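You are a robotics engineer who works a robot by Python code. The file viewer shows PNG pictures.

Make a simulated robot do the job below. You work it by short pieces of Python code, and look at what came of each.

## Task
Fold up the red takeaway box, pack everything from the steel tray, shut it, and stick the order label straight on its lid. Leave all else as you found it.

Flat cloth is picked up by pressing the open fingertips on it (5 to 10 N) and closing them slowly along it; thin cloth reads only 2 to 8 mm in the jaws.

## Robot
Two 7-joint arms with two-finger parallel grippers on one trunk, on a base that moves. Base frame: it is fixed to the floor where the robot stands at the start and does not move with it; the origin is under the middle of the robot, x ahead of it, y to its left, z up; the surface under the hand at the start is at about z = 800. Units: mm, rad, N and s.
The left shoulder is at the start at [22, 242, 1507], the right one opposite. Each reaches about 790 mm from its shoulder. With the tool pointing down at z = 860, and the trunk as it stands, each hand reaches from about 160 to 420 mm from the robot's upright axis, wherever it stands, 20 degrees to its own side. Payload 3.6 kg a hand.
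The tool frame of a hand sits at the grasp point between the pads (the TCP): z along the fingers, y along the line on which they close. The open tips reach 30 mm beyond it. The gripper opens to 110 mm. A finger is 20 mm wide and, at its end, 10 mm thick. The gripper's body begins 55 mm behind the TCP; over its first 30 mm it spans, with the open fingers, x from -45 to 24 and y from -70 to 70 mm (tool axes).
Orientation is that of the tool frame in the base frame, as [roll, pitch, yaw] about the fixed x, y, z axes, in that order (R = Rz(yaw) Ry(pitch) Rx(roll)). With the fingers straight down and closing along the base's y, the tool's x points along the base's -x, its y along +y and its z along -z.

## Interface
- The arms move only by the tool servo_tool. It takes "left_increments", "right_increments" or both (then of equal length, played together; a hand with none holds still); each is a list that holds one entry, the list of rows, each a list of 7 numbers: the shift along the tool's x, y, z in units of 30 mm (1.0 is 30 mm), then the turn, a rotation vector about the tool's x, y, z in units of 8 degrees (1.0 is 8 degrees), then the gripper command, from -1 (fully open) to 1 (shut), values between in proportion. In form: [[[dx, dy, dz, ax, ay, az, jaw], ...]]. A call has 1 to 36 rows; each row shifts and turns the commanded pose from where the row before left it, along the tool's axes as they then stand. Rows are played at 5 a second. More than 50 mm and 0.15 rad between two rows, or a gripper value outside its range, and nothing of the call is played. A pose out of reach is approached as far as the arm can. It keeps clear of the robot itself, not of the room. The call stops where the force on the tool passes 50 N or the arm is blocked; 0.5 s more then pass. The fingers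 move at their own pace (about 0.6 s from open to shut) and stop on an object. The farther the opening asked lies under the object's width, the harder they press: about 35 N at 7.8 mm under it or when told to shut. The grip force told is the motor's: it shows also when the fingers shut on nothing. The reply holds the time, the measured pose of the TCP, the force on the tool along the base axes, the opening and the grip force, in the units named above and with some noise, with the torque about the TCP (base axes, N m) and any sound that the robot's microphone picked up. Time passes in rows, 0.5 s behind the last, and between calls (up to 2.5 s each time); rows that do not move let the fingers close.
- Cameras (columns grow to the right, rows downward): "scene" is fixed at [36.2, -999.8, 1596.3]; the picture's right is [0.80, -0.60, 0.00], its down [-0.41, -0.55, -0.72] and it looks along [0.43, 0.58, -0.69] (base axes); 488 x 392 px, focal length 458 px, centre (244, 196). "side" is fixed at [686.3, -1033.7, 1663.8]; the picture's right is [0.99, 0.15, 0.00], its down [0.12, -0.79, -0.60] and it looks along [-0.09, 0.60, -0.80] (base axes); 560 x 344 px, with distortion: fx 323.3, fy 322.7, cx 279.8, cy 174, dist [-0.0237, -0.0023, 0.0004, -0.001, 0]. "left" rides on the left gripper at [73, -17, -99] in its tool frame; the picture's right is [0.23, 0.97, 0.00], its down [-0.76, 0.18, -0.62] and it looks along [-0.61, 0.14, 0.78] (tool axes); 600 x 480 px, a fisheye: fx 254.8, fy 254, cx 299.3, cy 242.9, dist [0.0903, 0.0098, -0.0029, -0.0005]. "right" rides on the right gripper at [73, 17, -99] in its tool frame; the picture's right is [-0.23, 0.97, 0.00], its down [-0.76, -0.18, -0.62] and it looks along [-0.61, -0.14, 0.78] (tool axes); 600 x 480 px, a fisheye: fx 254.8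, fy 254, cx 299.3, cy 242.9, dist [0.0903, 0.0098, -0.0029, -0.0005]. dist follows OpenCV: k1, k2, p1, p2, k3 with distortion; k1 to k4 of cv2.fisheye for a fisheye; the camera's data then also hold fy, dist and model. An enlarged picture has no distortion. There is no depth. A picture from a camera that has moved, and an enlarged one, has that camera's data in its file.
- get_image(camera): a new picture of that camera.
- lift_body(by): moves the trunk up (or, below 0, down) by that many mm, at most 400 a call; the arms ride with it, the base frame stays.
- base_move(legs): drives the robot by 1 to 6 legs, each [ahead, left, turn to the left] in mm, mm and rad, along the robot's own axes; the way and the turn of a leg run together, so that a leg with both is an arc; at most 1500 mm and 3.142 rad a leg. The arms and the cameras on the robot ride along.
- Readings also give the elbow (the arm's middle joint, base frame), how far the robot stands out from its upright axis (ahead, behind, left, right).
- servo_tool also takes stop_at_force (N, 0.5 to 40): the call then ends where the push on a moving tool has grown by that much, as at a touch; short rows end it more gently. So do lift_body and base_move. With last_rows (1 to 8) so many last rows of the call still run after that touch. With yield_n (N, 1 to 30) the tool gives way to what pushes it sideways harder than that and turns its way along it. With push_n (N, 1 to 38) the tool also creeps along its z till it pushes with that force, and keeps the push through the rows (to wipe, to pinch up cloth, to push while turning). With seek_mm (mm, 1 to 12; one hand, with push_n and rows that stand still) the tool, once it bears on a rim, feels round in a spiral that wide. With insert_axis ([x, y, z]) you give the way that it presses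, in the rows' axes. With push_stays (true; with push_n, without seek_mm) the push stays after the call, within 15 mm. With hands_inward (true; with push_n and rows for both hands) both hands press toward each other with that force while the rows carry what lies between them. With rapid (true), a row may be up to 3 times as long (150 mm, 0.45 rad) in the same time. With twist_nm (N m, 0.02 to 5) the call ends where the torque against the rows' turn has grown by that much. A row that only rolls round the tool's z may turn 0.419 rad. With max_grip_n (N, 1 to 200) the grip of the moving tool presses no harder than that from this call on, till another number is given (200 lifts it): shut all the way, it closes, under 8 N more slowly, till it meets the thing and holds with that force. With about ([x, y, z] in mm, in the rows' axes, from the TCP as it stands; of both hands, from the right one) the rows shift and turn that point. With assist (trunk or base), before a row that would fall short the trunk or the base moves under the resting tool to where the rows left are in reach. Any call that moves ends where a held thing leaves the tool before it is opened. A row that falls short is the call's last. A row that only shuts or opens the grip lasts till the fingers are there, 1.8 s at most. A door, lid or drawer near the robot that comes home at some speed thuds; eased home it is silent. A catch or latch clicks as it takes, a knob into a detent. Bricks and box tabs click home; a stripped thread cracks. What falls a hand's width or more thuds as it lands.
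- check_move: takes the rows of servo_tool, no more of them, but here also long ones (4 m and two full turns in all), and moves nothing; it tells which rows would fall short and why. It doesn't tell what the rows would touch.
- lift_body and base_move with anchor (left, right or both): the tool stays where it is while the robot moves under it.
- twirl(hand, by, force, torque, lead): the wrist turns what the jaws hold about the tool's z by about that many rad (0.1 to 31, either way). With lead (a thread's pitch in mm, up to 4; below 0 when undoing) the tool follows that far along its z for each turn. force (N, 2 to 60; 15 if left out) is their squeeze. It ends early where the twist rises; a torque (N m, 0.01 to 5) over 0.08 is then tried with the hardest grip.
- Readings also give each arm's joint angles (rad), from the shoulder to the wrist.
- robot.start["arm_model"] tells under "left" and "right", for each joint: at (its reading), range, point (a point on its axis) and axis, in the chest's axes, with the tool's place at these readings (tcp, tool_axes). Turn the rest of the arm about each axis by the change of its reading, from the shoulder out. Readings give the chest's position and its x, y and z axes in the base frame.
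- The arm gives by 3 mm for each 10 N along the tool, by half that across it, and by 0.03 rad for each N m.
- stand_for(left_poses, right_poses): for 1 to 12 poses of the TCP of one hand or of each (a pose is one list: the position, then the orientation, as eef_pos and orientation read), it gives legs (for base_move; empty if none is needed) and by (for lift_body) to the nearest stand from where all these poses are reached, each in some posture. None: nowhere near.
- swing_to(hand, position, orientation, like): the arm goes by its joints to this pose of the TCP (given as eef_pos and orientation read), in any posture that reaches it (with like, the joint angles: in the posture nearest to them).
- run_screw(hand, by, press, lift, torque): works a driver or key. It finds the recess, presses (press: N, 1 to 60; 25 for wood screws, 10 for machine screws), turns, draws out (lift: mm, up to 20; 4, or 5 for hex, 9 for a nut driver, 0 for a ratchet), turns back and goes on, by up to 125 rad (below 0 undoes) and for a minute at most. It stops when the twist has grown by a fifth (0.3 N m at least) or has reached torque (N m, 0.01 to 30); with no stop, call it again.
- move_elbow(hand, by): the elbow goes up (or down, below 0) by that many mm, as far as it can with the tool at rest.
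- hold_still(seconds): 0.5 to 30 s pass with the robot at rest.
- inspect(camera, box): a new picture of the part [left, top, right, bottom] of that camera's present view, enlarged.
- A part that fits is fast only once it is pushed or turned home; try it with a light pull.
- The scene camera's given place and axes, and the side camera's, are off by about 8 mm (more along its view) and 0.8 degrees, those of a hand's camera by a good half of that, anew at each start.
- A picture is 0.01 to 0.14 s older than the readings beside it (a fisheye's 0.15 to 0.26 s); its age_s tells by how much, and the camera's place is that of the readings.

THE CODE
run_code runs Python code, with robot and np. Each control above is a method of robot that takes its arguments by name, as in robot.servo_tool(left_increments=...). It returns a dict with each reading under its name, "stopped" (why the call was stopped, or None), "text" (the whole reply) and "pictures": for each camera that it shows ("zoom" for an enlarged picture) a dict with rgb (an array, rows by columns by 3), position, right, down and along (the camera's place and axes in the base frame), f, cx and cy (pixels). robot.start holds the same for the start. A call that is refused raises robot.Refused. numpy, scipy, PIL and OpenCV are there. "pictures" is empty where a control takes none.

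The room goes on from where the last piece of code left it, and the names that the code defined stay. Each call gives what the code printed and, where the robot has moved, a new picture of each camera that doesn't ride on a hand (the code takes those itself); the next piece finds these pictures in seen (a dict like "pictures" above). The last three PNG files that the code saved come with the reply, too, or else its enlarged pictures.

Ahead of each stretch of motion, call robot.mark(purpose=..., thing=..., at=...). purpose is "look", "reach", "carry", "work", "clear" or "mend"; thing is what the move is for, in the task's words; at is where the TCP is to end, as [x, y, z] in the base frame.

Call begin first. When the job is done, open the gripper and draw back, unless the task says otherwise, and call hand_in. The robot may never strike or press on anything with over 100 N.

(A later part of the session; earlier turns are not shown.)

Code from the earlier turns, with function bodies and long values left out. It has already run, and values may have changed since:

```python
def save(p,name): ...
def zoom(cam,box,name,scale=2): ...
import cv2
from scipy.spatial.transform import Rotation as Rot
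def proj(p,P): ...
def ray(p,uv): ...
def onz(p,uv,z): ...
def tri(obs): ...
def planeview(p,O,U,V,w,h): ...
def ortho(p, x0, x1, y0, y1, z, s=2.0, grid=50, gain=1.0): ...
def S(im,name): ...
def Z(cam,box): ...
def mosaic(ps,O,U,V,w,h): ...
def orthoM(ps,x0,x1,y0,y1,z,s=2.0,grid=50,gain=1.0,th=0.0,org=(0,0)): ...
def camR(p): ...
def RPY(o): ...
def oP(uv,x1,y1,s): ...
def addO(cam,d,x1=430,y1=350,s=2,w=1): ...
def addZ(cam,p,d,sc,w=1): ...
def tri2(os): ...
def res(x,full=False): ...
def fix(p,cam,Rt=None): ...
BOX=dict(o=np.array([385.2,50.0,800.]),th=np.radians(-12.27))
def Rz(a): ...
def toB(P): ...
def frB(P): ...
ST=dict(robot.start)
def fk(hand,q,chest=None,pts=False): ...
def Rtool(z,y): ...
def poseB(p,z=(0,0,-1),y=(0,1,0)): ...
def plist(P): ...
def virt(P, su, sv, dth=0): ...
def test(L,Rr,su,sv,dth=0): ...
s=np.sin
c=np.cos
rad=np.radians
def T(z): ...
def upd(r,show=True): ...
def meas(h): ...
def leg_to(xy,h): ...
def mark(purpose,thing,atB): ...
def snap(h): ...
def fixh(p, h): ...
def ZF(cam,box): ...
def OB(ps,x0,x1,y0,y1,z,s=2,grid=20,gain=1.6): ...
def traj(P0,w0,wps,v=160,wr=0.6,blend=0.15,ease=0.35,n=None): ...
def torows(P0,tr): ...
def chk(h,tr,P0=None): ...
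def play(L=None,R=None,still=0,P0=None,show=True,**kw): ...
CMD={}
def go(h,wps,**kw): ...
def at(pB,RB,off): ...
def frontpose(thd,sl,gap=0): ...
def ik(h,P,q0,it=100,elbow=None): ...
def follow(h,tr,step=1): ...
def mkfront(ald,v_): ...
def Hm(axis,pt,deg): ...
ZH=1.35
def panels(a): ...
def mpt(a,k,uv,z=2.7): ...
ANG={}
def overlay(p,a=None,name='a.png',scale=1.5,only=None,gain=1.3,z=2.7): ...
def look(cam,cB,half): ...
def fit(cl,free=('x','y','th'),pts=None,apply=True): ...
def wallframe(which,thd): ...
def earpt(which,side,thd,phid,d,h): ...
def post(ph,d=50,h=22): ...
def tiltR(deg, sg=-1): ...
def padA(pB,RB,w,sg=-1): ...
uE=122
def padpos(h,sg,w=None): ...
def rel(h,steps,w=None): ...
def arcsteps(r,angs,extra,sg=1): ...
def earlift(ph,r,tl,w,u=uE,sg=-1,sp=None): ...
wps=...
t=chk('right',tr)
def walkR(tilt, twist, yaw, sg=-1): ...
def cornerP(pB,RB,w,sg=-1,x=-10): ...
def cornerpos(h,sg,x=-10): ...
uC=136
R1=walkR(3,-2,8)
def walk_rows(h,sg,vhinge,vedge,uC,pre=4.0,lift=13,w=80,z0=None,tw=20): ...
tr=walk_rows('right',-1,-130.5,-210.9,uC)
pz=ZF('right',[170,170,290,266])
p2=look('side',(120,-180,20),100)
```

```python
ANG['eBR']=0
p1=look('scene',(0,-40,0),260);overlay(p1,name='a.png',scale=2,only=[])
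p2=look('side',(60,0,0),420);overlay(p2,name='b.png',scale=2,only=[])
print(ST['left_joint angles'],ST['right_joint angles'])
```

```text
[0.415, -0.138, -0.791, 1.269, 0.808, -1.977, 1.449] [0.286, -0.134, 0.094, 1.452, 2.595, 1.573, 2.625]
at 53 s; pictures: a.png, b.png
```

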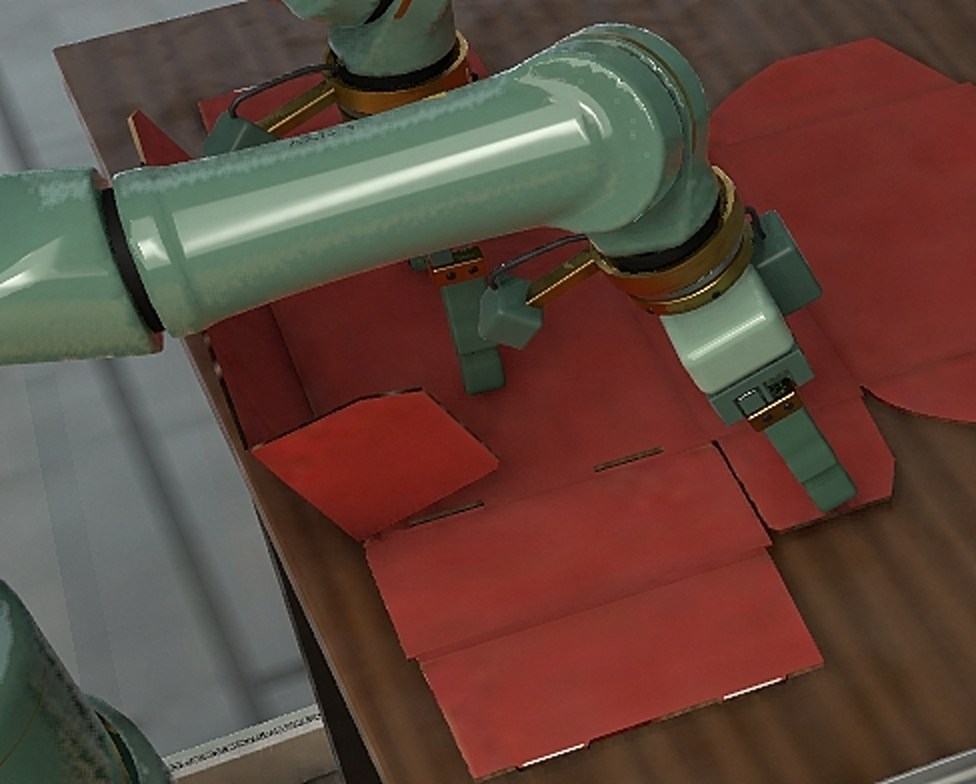

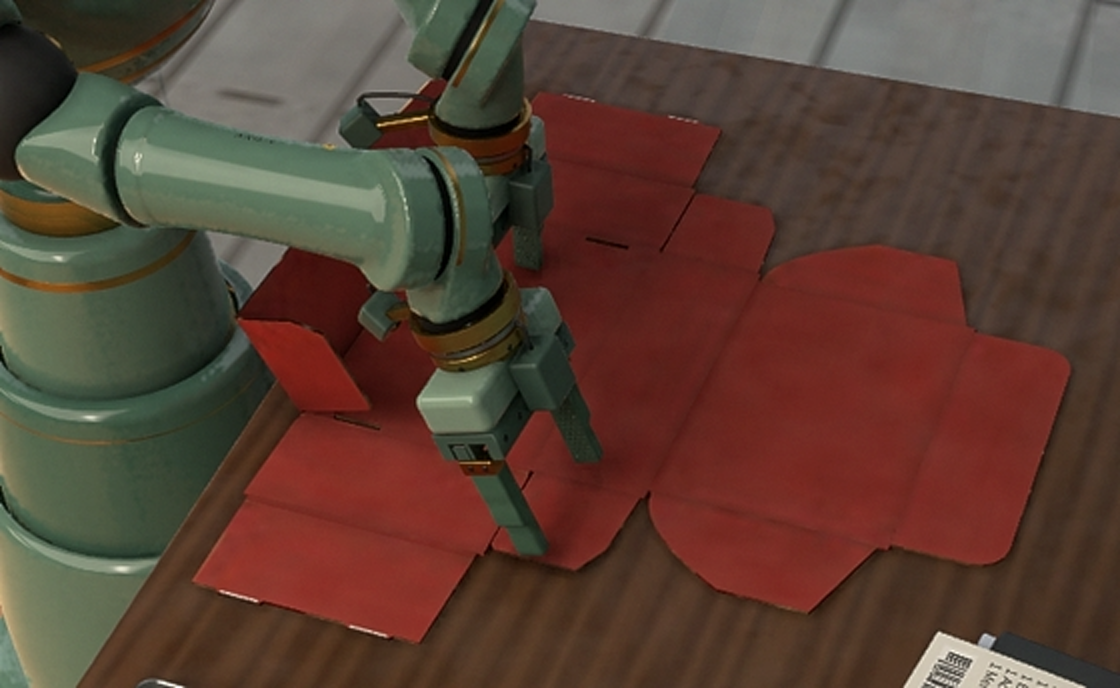

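```python
fit([(p1,2,'bottom',(45.8,-126.7),(628,460)),(p1,2,'bottom',(-45.8,-126.7),(447,514)),(p1,2,'iR',(80.5,-304),(822,660)),(p1,2,'iR',(-80.5,-304),(474,777)),(p1,2,'dL',(305.5,195.5),(872,39)),
     (p2,2,'bottom',(45.8,126.7),(607,243)),(p2,2,'iL',(80.5,304),(721,128)),(p2,2,'iL',(-80.5,304),(538,94)),(p2,2,'iR',(80.5,-304),(417,638)),(p2,2,'iR',(-80.5,-304),(194,580)),(p2,2,'dL',(305.5,195.5),(957,261)),(p2,2,'dR',(305.5,-195.5),(808,609)),
     (p1,2,'eFR',(-167,-130.5,0),(253,450)),(p1,2,'eFR',(-151,-212,0),(422,392)),(p1,2,'eFR',(-93.5,-212,0),(497,464)),(p1,2,'eFL',(-151,212),(137,112))],free=('x','y','th','front','eFR'))
RLw=Rtool((0,0,-1),(1,0,0)); print(RLw[:,0])
vP=40
def tipP(pB,RB): return at(pB,RB,(0,0,30))
al=rad(0)
for tl in (0,12,20,27):
    Rw=Rot.from_euler('y',-rad(tl)).as_matrix()@RLw; H,b,n=wallframe('F',90-tl)
    if tl==0: ptop=np.array([-106,vP,105]);pdn=np.array([-104,vP,35])
    else: ptop=np.array([-125,vP,105]);pdn=H+[0,vP,0]+35*b
    trL=go('left',[(tipP((-1,26,50),np.eye(3)@Rtool((0,0,-1),(0,1,0))),100,120),(tipP((-40,35,105),Rz(rad(-35))@Rtool((0,0,-1),(0,1,0))),80),(tipP(ptop,Rw),60),(tipP(pdn,Rw),50,90)],wr=0.7)
    print(tl);chk('left',trL)
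for tl in (35,28):
    trR=go('right',[(padA((126,-215,25),walkR(10,12,0),80),80,100),(padA((126,-232,14),tiltR(tl),80),80,100),(padA((126,-194,9),tiltR(tl),80),80,100)]+[earlift(p,62,t_,w_,u_) for p,t_,w_,u_ in((20,tl,80,126),(40,tl,76,126),(60,tl*.8,66,128),(90,15,50,134),(120,5,42,141),(149,0,42,142))])
    chk('right',trR)
```

```text
fit {'x': -0.67, 'y': 1.81, 'th': 0.77, 'front': 63.01, 'eFR': 75.7} res [0.5 0.9 0.8 0.9 1.5 0.7 0.2 2.4 2.7 1.1 1.3 0.8 2.1 0.4 0.8 2.5]
[-0.  1.  0.]
0
left 19 rows: every row is in reach
12
left 20 rows: left hand would fall short: row 15 (row 15: the arm would meet the robot's body; short by 7.0 mm and 0.07 rad; another posture of the arm reaches the last pose; with assist the robot looks for a place from which the rows are in reach)
20
left 20 rows: left hand would fall short: row 14, 15 (row 14: the arm would meet the robot's body; short by 11.0 mm and 0.122 rad; another posture of the arm reaches the last pose; with assist the robot looks for a place from which the rows are in reach)
27
left 20 rows: left hand would fall short: row 13, 14, 15 (row 13: the arm would meet the robot's body; short by 10.0 mm and 0.105 rad; another posture of the arm reaches the last pose; with assist the robot looks for a place from which the rows are in reach)
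right 16 rows: every row is in reach
right 15 rows: every row is in reach
at 53 s; pictures: scene, side
```

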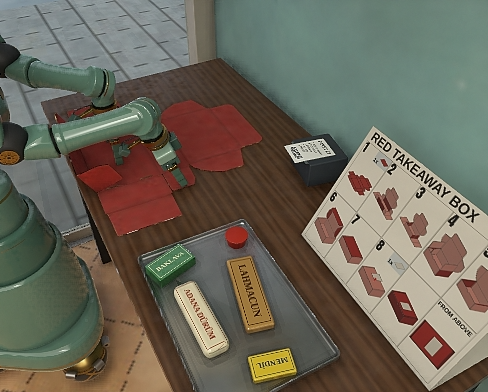

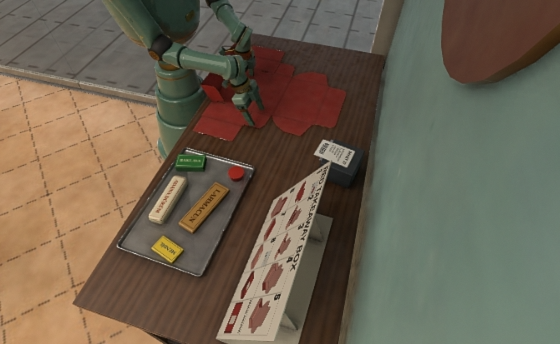

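```python
Rd=Rtool((0,0,-1),(0,1,0))
trL=go('left',[(tipP((-1,24,30),Rd),104,120),(tipP((-35,34,100),Rz(rad(-35))@Rd),80),(tipP((-100,vP,102),Rz(rad(-82))@Rd),56),(tipP((-110,vP,80),RLw),48),(tipP((-112,vP,32),RLw),44,90)],wr=0.7)
trR=go('right',[(padA((126,-215,22),walkR(10,12,0),80),80,100),(padA((126,-232,12),tiltR(35),80),80,100)])
t=chk('left',trL)
if 'every row' in t:
    mark('reach','front wall of the red takeaway box',toB(trL[-1][0]))
    play(L=trL,R=trR)
    pl=snap('left');overlay(pl,name='a.png',only=['front','bottom','eFR'])
    p1=look('scene',(-60,0,30),200);overlay(p1,name='b.png',scale=1.5,only=['front','eFR','eFL'])
```

```text
left 17 rows: every row is in reach
t 56.6 stopped: None
  > left joints allow a turn about the tool's z of: [3.665, -1.047]
  > right joints allow a turn about the tool's z of: [1.222, -5.061]
  left B [-111.7   41.8   56.8] z [-0.003  0.002 -1.   ] y [ 1.    -0.008 -0.003] F [ 0.3 -0.9 -0.3] w 44.7 g 0.0
  right B [ 127.9 -217.2   59.4] z [ 0.003  0.574 -0.819] y [0.004 0.819 0.574] F [-0.2  0.9  0.1] w 80.1 g 0.1
   left err [ 0.3  1.8 -5.2]
   right err [ 1.9 -0.8 -0.1]
at 57 s; pictures: scene, side, a.png, b.png
```

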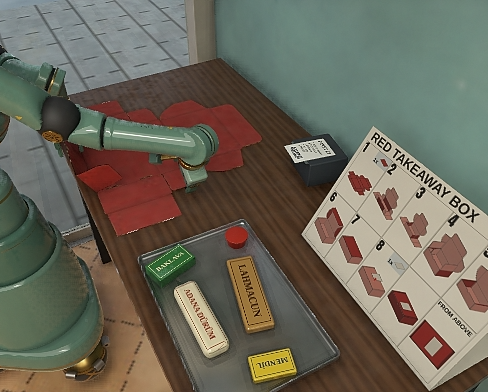

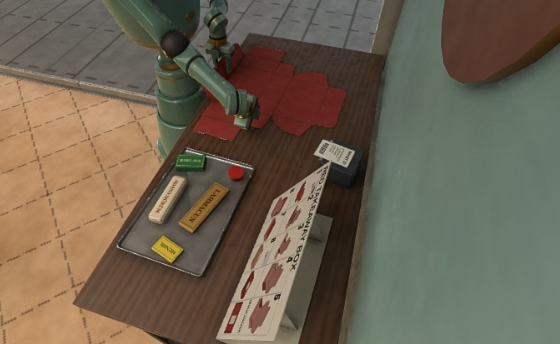

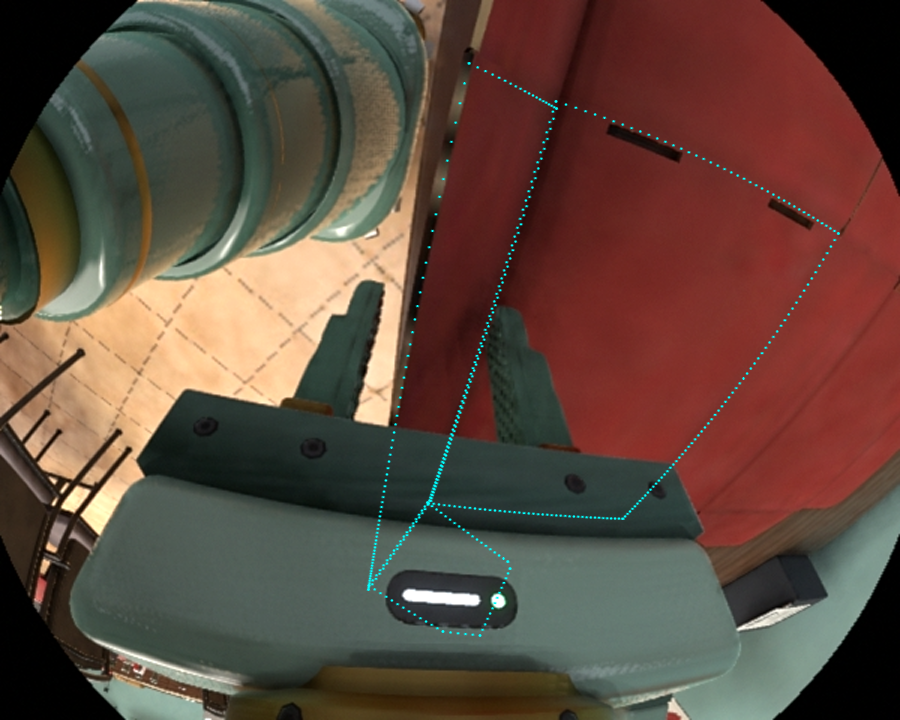

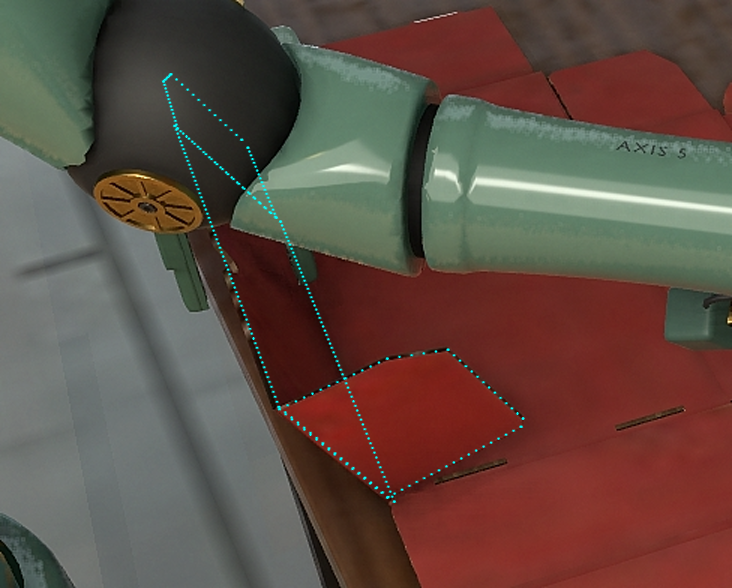

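```python
zt=toB(meas('left')[0])[2]-30
trL=[tipP((u,vP+1.8,zt),RLw)+(w,) for u,w in ((-111,36),(-110,29),(-106,25),(-101,20),(-95,14),(-89.5,7),(-86.5,0),(-86,0),(-86,0))]
mark('work','pinch the front wall of the red takeaway box',toB(trL[-1][0]))
play(L=trL,still=2)
ANG['front']=90
def rollP(P,rho,vax,zax=0.):
    M=Rz(BOX['th'])@Rot.from_euler('x',rad(rho)).as_matrix()@Rz(BOX['th']).T; o=frB((0,vax,zax))
    return (o+M@(P[0]-o),M@P[1])
PL0=meas('left')
p2=look('side',(40,-60,20),380);overlay(p2,name='a.png',scale=2)
pl=snap('left');overlay(pl,name='b.png',only=['front','bottom','eFR'])
chk('left',[rollP(PL0,-r_,133)+(0,) for r_ in (1,2.5,4.5,6,6.5)])
```

```text
t 58.9 stopped: None
  > left_mean force: [-0.12, -0.27, 0.31]
  > right_mean force: [0.2, 0.0, -0.07]
  > left joints allow a turn about the tool's z of: [3.491, -1.047]
  left B [-86.3  39.4  56.2] z [ 0.002 -0.004 -1.   ] y [1.    0.001 0.002] F [-0.4  0.8  0.7] w 2.3 g 35.2
  right B [ 127.9 -217.3   59.4] z [ 0.003  0.574 -0.819] y [0.004 0.819 0.574] F [ 0.1 -0.2 -1. ] w 80.1 g 0.1
   left err [-0.3 -2.4 -0.6]
left 5 rows: every row is in reach
at 59 s; pictures: scene, side, a.png, b.png
```

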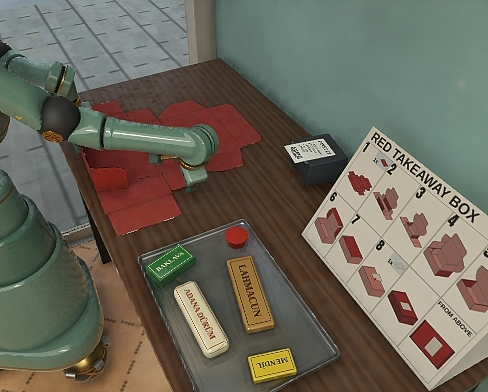

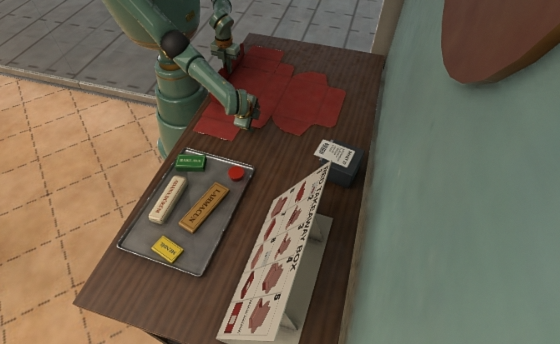

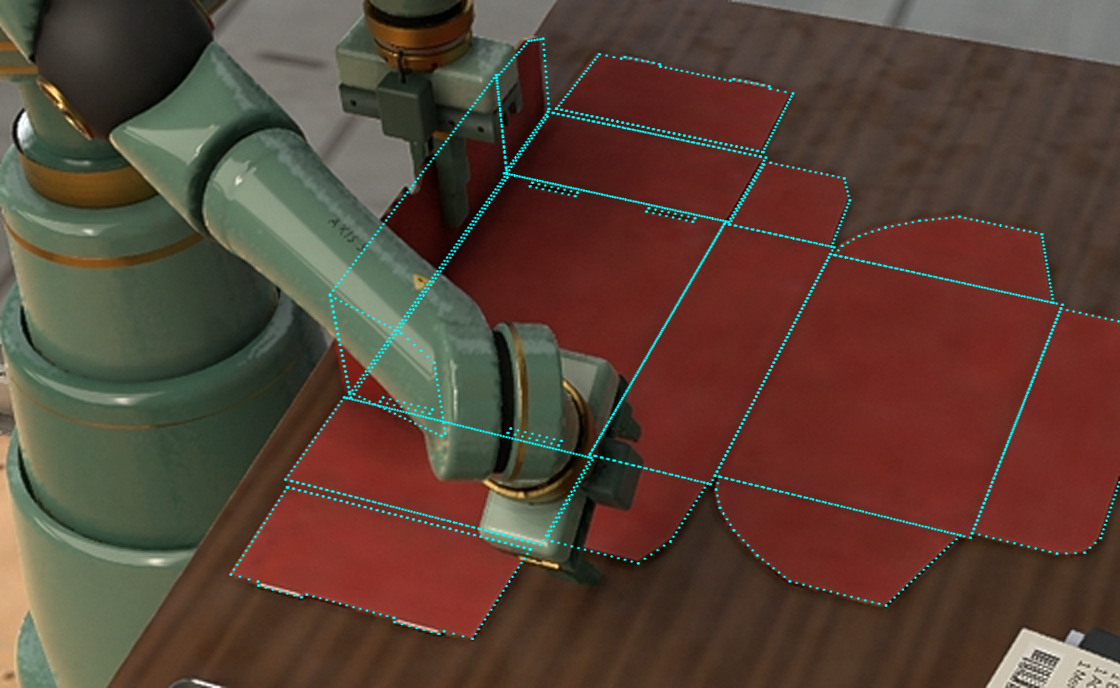

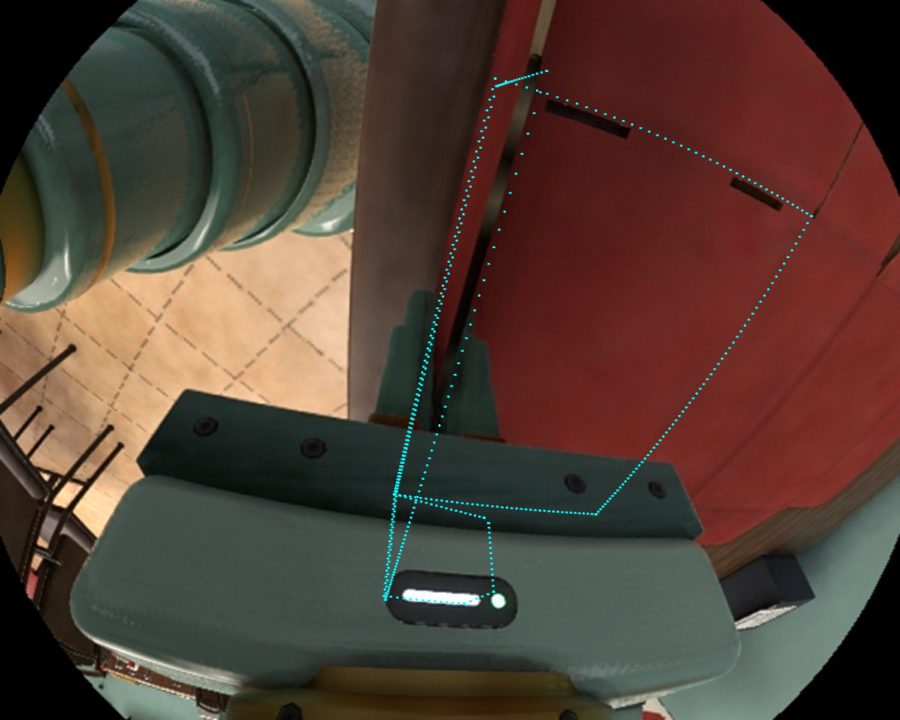

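```python
def tiltrows(P0,rhos,vax,dz=0.7,w=0):
    out=[]
    for r_ in rhos:
        P=rollP(P0,r_,vax); out.append((P[0]+np.array([0,0,dz*min(1,abs(r_)/2)]),P[1],w))
    return out
trL=tiltrows(PL0,[-.7,-2,-3.7,-5.3,-6.2,-6.5],133)
mark('work','tilt the red takeaway box to free its back ear',toB(trL[-1][0]))
play(L=trL,still=1)
pr=snap('right');S(cv2.resize(np.asarray(pr['rgb']).astype(np.uint8),None,fx=1.5,fy=1.5),'a.png')
p1=look('scene',(100,-210,20),170);overlay(p1,name='b.png',scale=1.5,only=['eBR','iR'])
p2=look('side',(140,-160,20),250);overlay(p2,name='c.png',scale=1.5,only=['eBR','iR','dR'])
```

```text
t 60.5 stopped: None
  > left joints allow a turn about the tool's z of: [3.491, -1.396]
  left B [-86.4  47.2  67. ] z [ 0.001 -0.096 -0.995] y [ 1.    -0.     0.001] F [-0.6 -1.6  3.1] w 2.8 g 34.5
  right B [ 127.8 -217.6   59.3] z [ 0.003  0.574 -0.819] y [0.004 0.819 0.574] F [-0.8 -0.7  0.1] w 80.1 g 0.1
   left err [-0.2  0.8 -0.1]
at 60 s; pictures: scene, side, a.png, b.png, c.png
```

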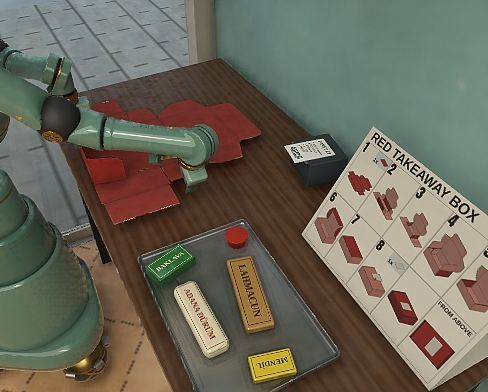

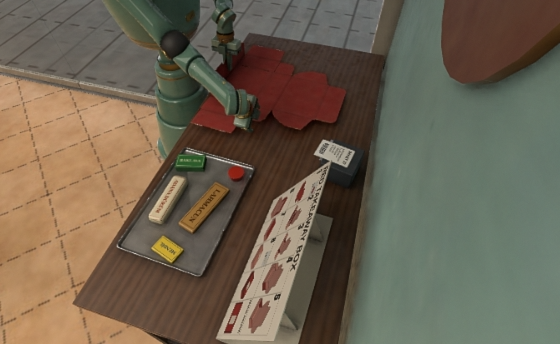

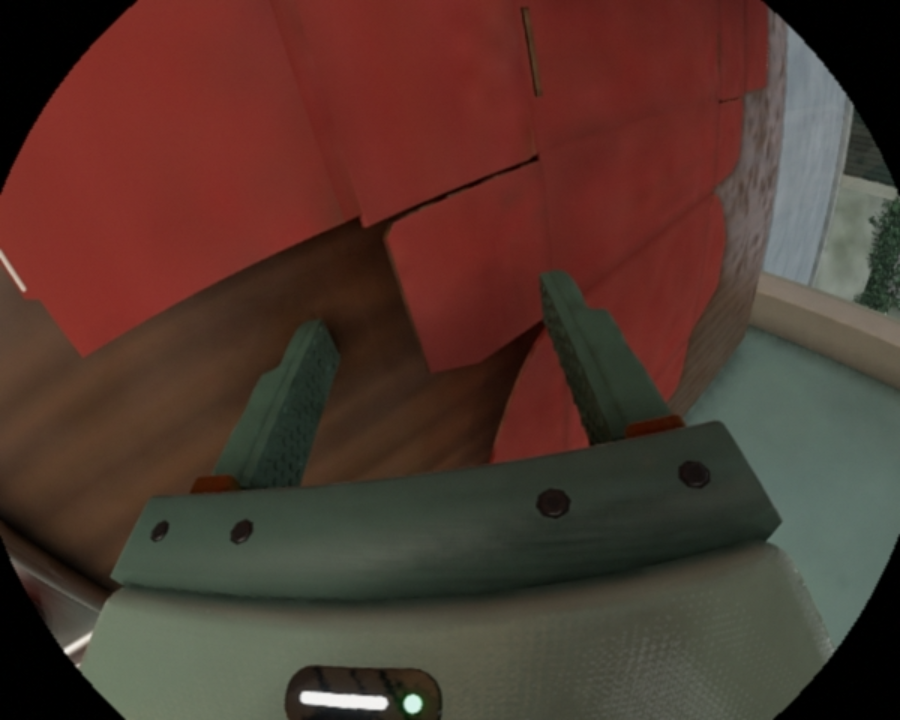

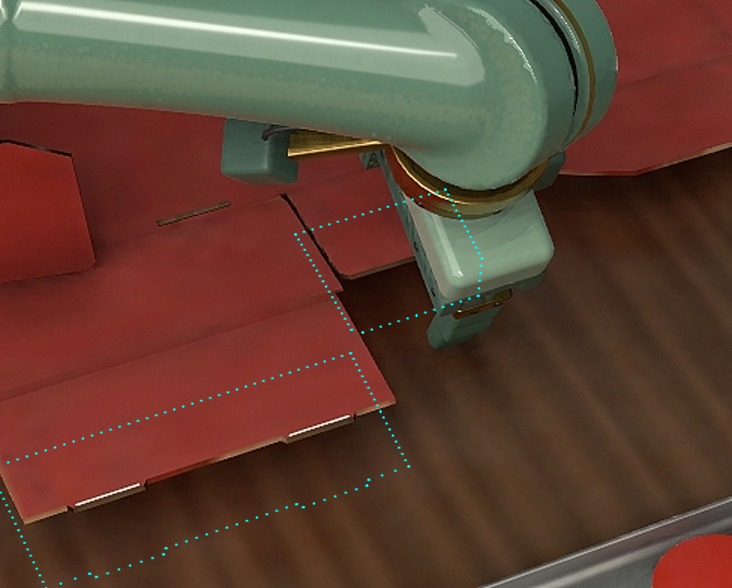

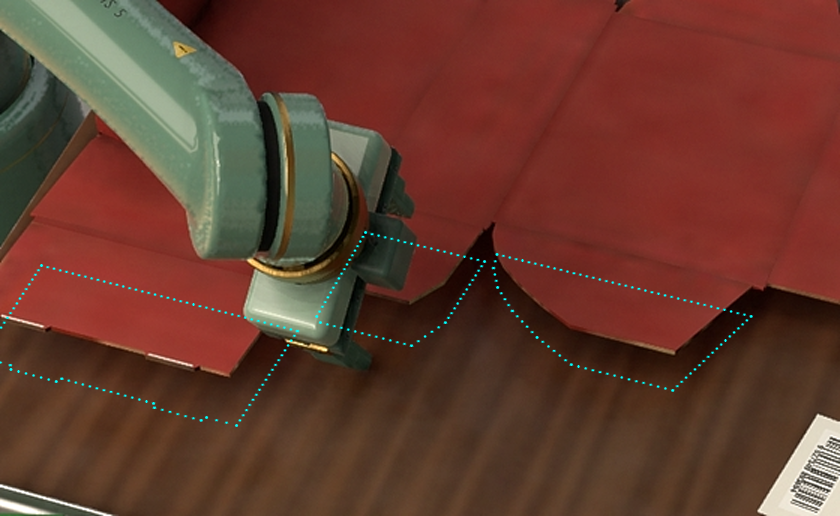

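```python
def px(uv,sc): return ((uv[0]+.5)/sc-.5,(uv[1]+.5)/sc-.5)
def triB(*o):
    X_,r_=tri([(p,px(uv,sc)) for p,sc,uv in o]); return toB(X_).round(1),np.round(r_,1)
print(triB((pr,1.5,(431,371)),(p2,1.5,(410,301))),triB((pr,1.5,(388,240)),(p1,1.5,(352,276))))
trR=go('right',[(padA((126,-194,9),tiltR(35),80),80,70)])
mark('reach','back right ear of the red takeaway box',toB(trR[-1][0]))
play(R=trR,show=False)
trL=tiltrows(PL0,[-5.3,-3.7,-2,-.7,0],133)
mark('carry','set the red takeaway box flat again',toB(trL[-1][0]))
play(L=trL,P0={'left':CMD['left']},still=1)
pr=snap('right');S(cv2.resize(np.asarray(pr['rgb']).astype(np.uint8),None,fx=1.5,fy=1.5),'a.png')
print(padpos('right',-1))
```

```text
(array([ 149.6, -207.1,   32.9]), array([0.3, 0.3])) (array([  93.1, -207.7,   33.3]), array([0.4, 0.4]))
t 63.0 stopped: None
  > left joints allow a turn about the tool's z of: [3.491, -1.047]
  left B [-87.2  40.   56.3] z [-0.    -0.017 -1.   ] y [ 1.     0.006 -0.001] F [-0.8  0.5  2. ] w 2.5 g 35.0
  right B [ 125.2 -178.3   56.9] z [-0.001  0.572 -0.82 ] y [-0.004  0.82   0.572] F [ 1.8 -0.3  0.6] w 80.3 g 0.8
   left err [-0.9  0.6  0.1]
[ 125.389 -194.112    9.332]
at 63 s; pictures: scene, side, a.png
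```

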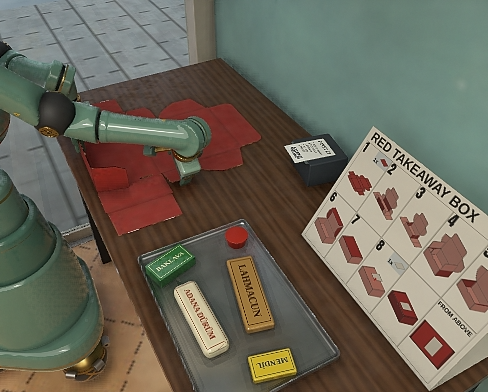

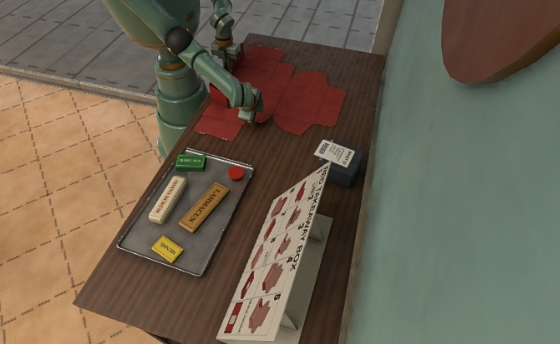

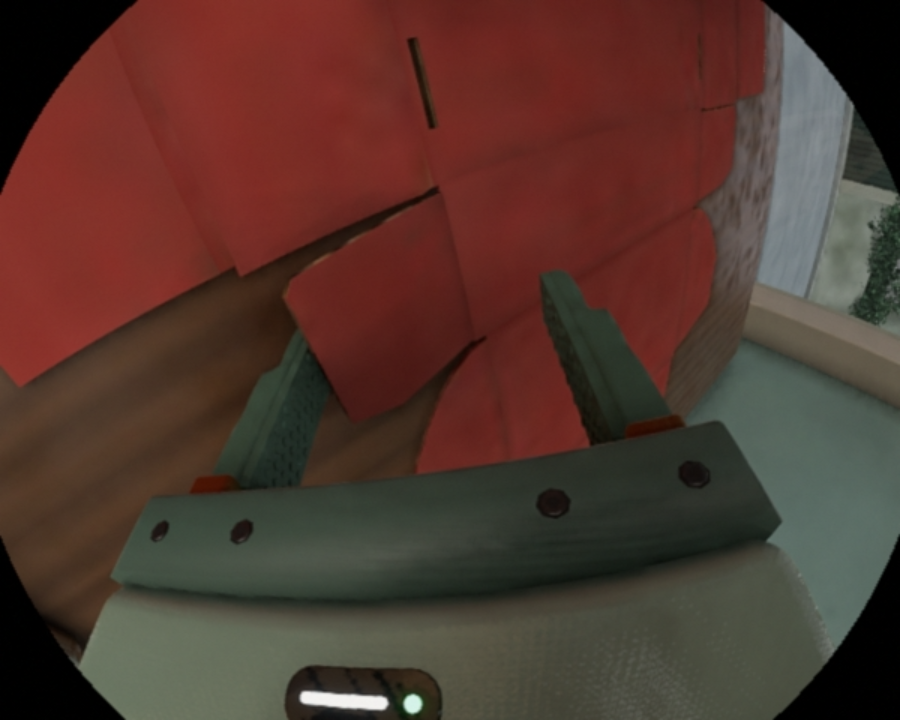

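```python
wps=[earlift(p,r,t_,w_,u_,sp=90) for p,r,t_,w_,u_ in((18,63,35,80,126),(32,62,33,78,126),(46,61,30,72,127),(60,60,25,66,128),(75,60,20,58,129),(90,60,15,50,130),(105,60,10,44,130),(120,60,5,42,130),(135,60,2,42,130),(151,60,0,42,130))]
tr=go('right',wps,blend=0.05,wr=0.55)
wps=[earlift(p,r,t_,w_,u_,sp=120) for p,r,t_,w_,u_ in((135,60,0,44,131),(115,60,0,50,135),(95,60,0,64,142),(75,60,0,84,152),(58,61,0,104,164))]
tr2=traj(tr[-1][:2],42,wps,blend=0.05)
t=chk('right',tr+tr2)
if 'every row' in t:
    mark('work','fold in the back right ear of the red takeaway box',toB(tr[-1][0]))
    play(R=tr+[tr[-1]]+tr2,still=1)
    print(padpos('right',-1))
    ANG['eBR']=76
    pr=snap('right');overlay(pr,name='a.png',only=['eBR'])
    p1=look('scene',(40,-130,30),190);overlay(p1,name='b.png',scale=2,only=['eBR','eFR','back','front','sBR','sFR'])
    p2=look('side',(60,-120,40),220);overlay(p2,name='c.png',scale=2,only=['eBR','eFR','back','front','sBR','sFR'])
```

```text
right 17 rows: every row is in reach
t 67.5 stopped: None
  > right joints allow a turn about the tool's z of: [0.524, -5.76]
  left B [-87.   39.9  56.2] z [ 0.002 -0.015 -1.   ] y [1.    0.006 0.002] F [0.6 1.5 1.9] w 2.5 g 34.2
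  right B [ 164.8 -110.4   84.5] z [-0.003  0.004 -1.   ] y [0.005 1.    0.004] F [-0.1  0.2  0.4] w 104.5 g 0.0
   right err [0.8 0.5 1.4]
[ 164.401 -162.504   54.313]
at 67 s; pictures: scene, side, a.png, b.png, c.png
```

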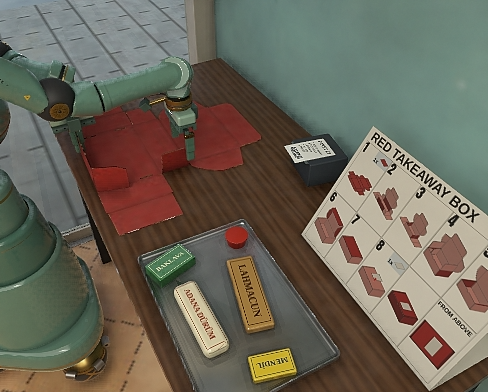

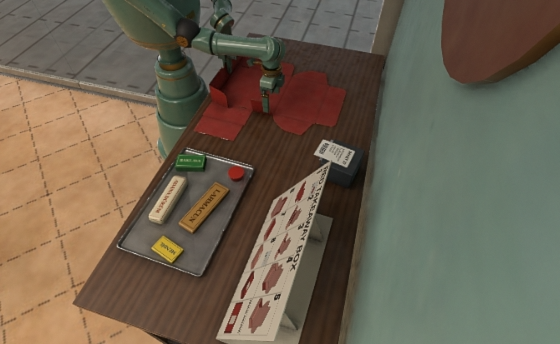

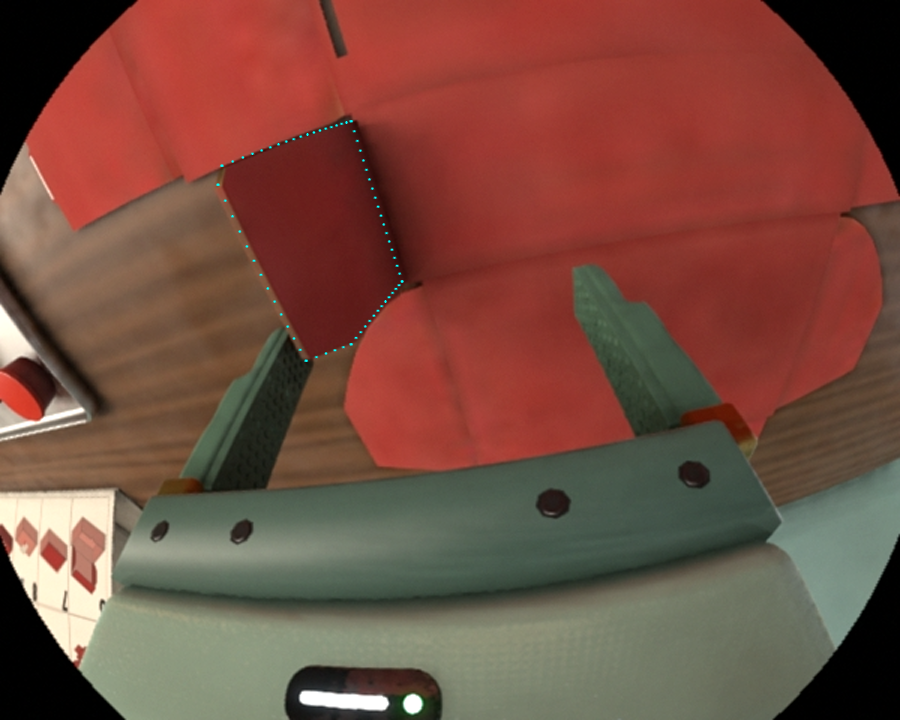

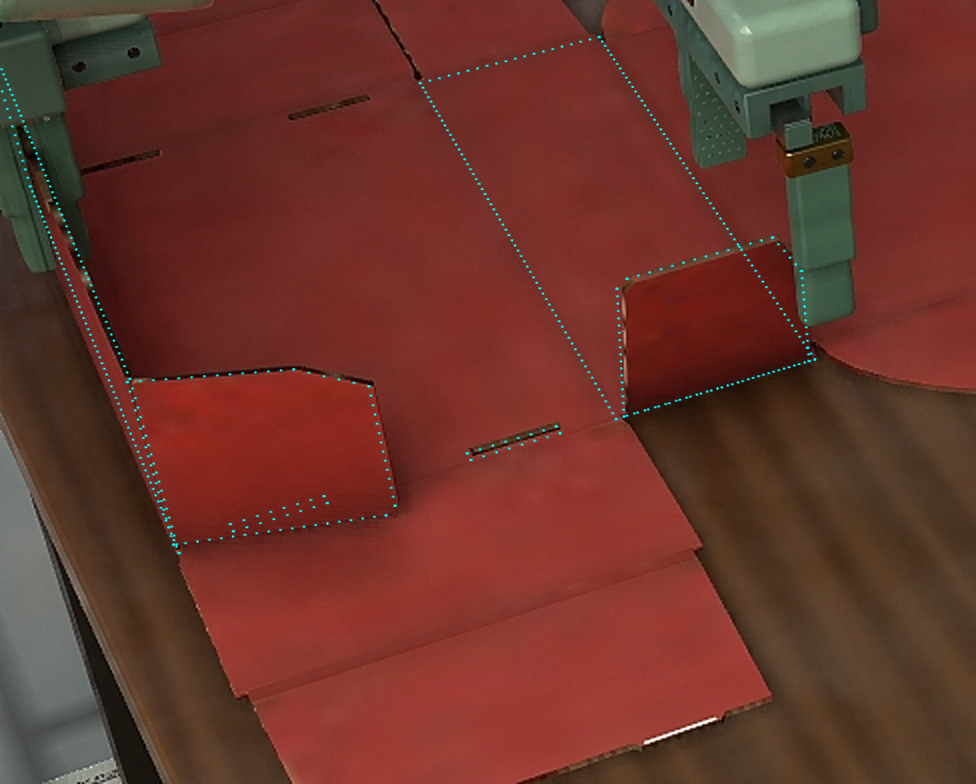

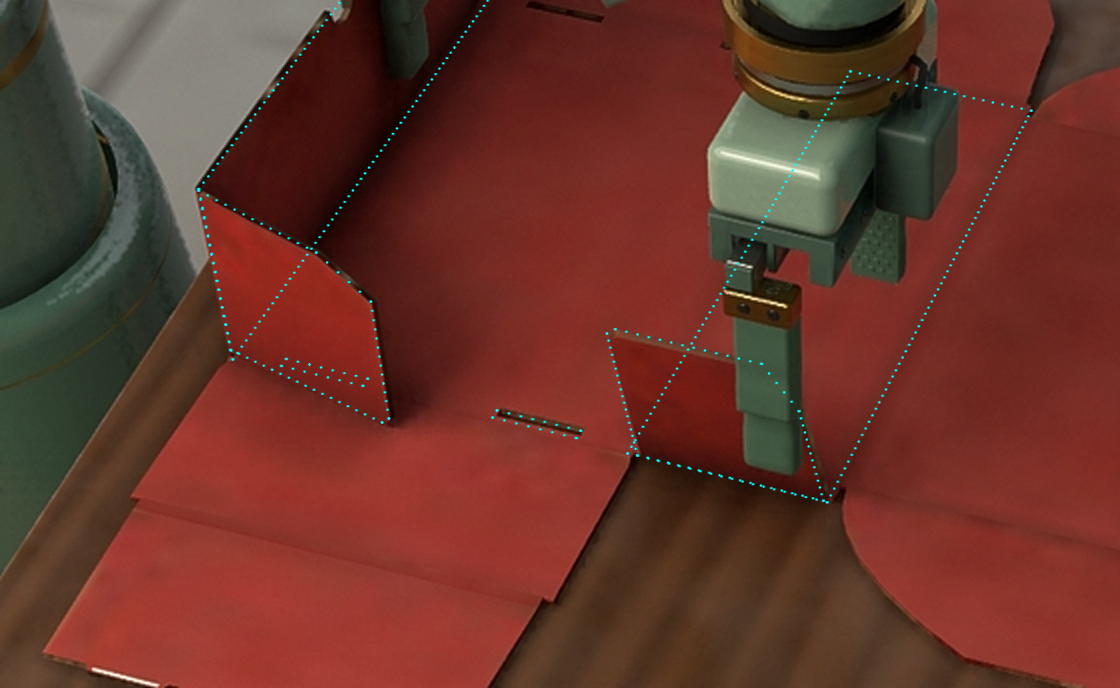

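```python
Rd=Rtool((0,0,-1),(0,1,0)); RH=Rz(rad(90))@Rd
def hook(thd,w,d=50,gap=0):
    H,b,n=wallframe('B',thd); p=earpt('B','R',thd,75.5,d,77.5)+gap*b
    return (padA(p,RH,w),w)
wps=[(padA((179,-158,52),Rz(rad(12))@Rd,110),110,100),(padA((179,-148,50),Rz(rad(55))@Rd,110),110,100),(padA((176,-143,50),Rz(rad(85))@Rd,110),110,100),hook(0,110,gap=5)+(60,)]
tr=go('right',wps,blend=0.06,wr=0.7)
raise1=traj(tr[-1][:2],110,[hook(t,110) for t in (0,5,10,15,20,25)],v=45,blend=0.03)
raise2=traj(raise1[-1][:2],110,[hook(t,np.interp(t,[25,50,80],[110,104,78])) for t in range(30,91,5)],v=55,blend=0.03)
t=chk('right',tr+raise1+raise2)
if 'every row' in t:
    mark('reach','back right ear of the red takeaway box',toB(tr[-1][0]))
    play(R=tr,show=False);print(padpos('right',-1))
    mark('work','fold up the back wall of the red takeaway box',toB(raise1[-1][0]))
    play(R=raise1,still=2);print(padpos('right',-1))
    ANG['back']=25;ANG['lid']=-6
    p1=look('scene',(120,-100,60),230);overlay(p1,name='b.png',scale=1.5,only=['eBR','eFR','back','front','lid','dR'])
    p2=look('side',(160,-80,60),330);overlay(p2,name='c.png',scale=1.5,only=['eBR','eFR','back','front','lid','dR','tuck'])
```

```text
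right 31 rows: every row is in reach
[ 166.108 -142.367   47.094]
t 72.4 stopped: None
  > left_mean force: [-0.74, 0.2, 1.27]
  > right_mean force: [-0.54, -0.03, -0.05]
  > right joints allow a turn about the tool's z of: [1.396, -4.189]
  left B [-87.4  40.2  56.1] z [-0.001 -0.014 -1.   ] y [ 1.    -0.002 -0.001] F [-0.7 -1.1  0.8] w 2.5 g 35.4
  right B [  81.1 -146.1  109.4] z [-0.007 -0.005 -1.   ] y [-1.    -0.004  0.007] F [0.5 0.2 0.5] w 107.9 g 0.1
   right err [ 0.4 -3.1  1.4]
[ 134.899 -145.995   79.045]
at 72 s; pictures: scene, side, b.png, c.png
```

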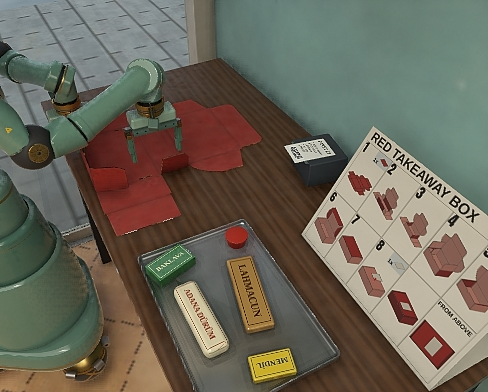

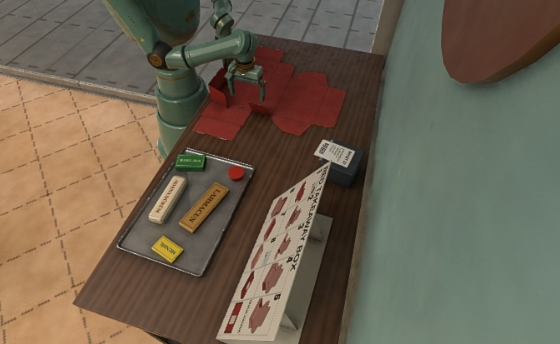

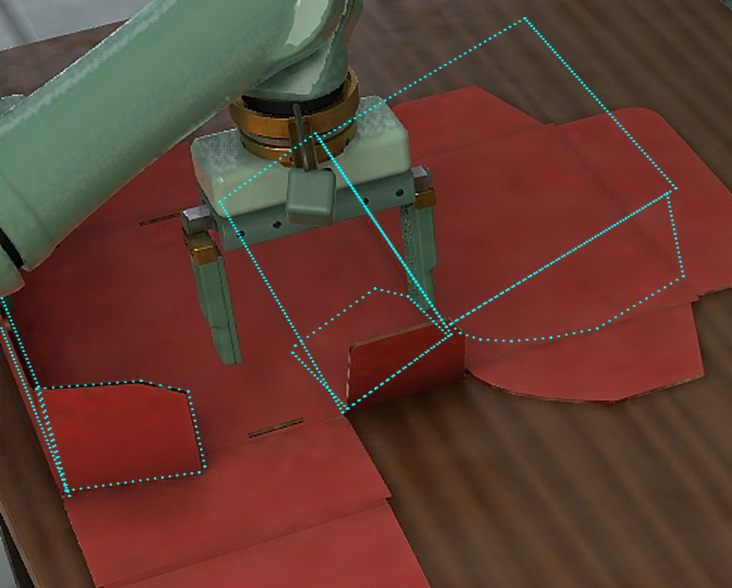

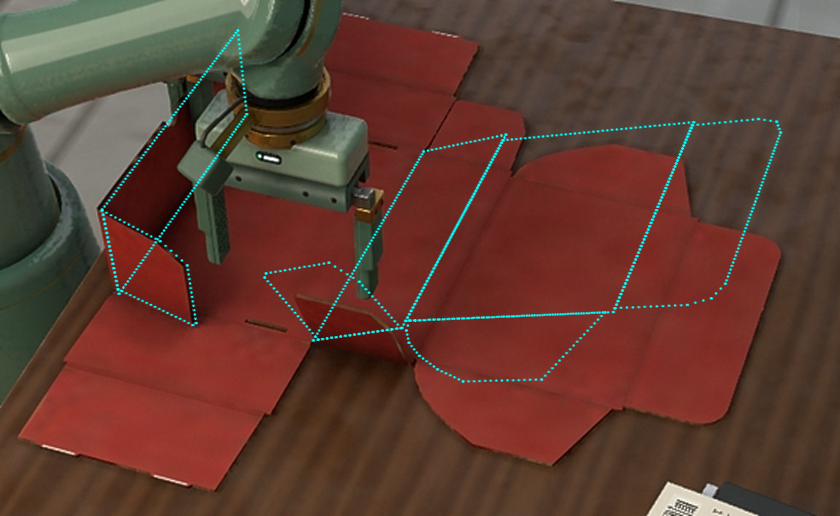

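```python
ANG['back']=0;ANG['lid']=0
fit([(p1,1.5,'eBR',(93.5,-212,1.35),(352,346)),(p1,1.5,'eBR',(151,-212,1.35),(447,320)),(p2,1.5,'eBR',(93.5,-212,1.35),(299,297)),(p2,1.5,'eBR',(151,-212,1.35),(375,311))],free=('eBR',))
p1=look('scene',(100,-130,30),130);overlay(p1,name='b.png',scale=2,only=['eBR','eFR','back','sBR','oR'])
p2=look('side',(100,-130,30),150);overlay(p2,name='c.png',scale=2,only=['eBR','eFR','back','sBR','oR'])
pr=snap('right');overlay(pr,name='a.png',only=['eBR','eFR','back','sBR','oR'])
```

```text
fit {'eBR': 66.23} res [4.2 2.7 1.6 2. ]
at 72 s; pictures: b.png, c.png, a.png
```

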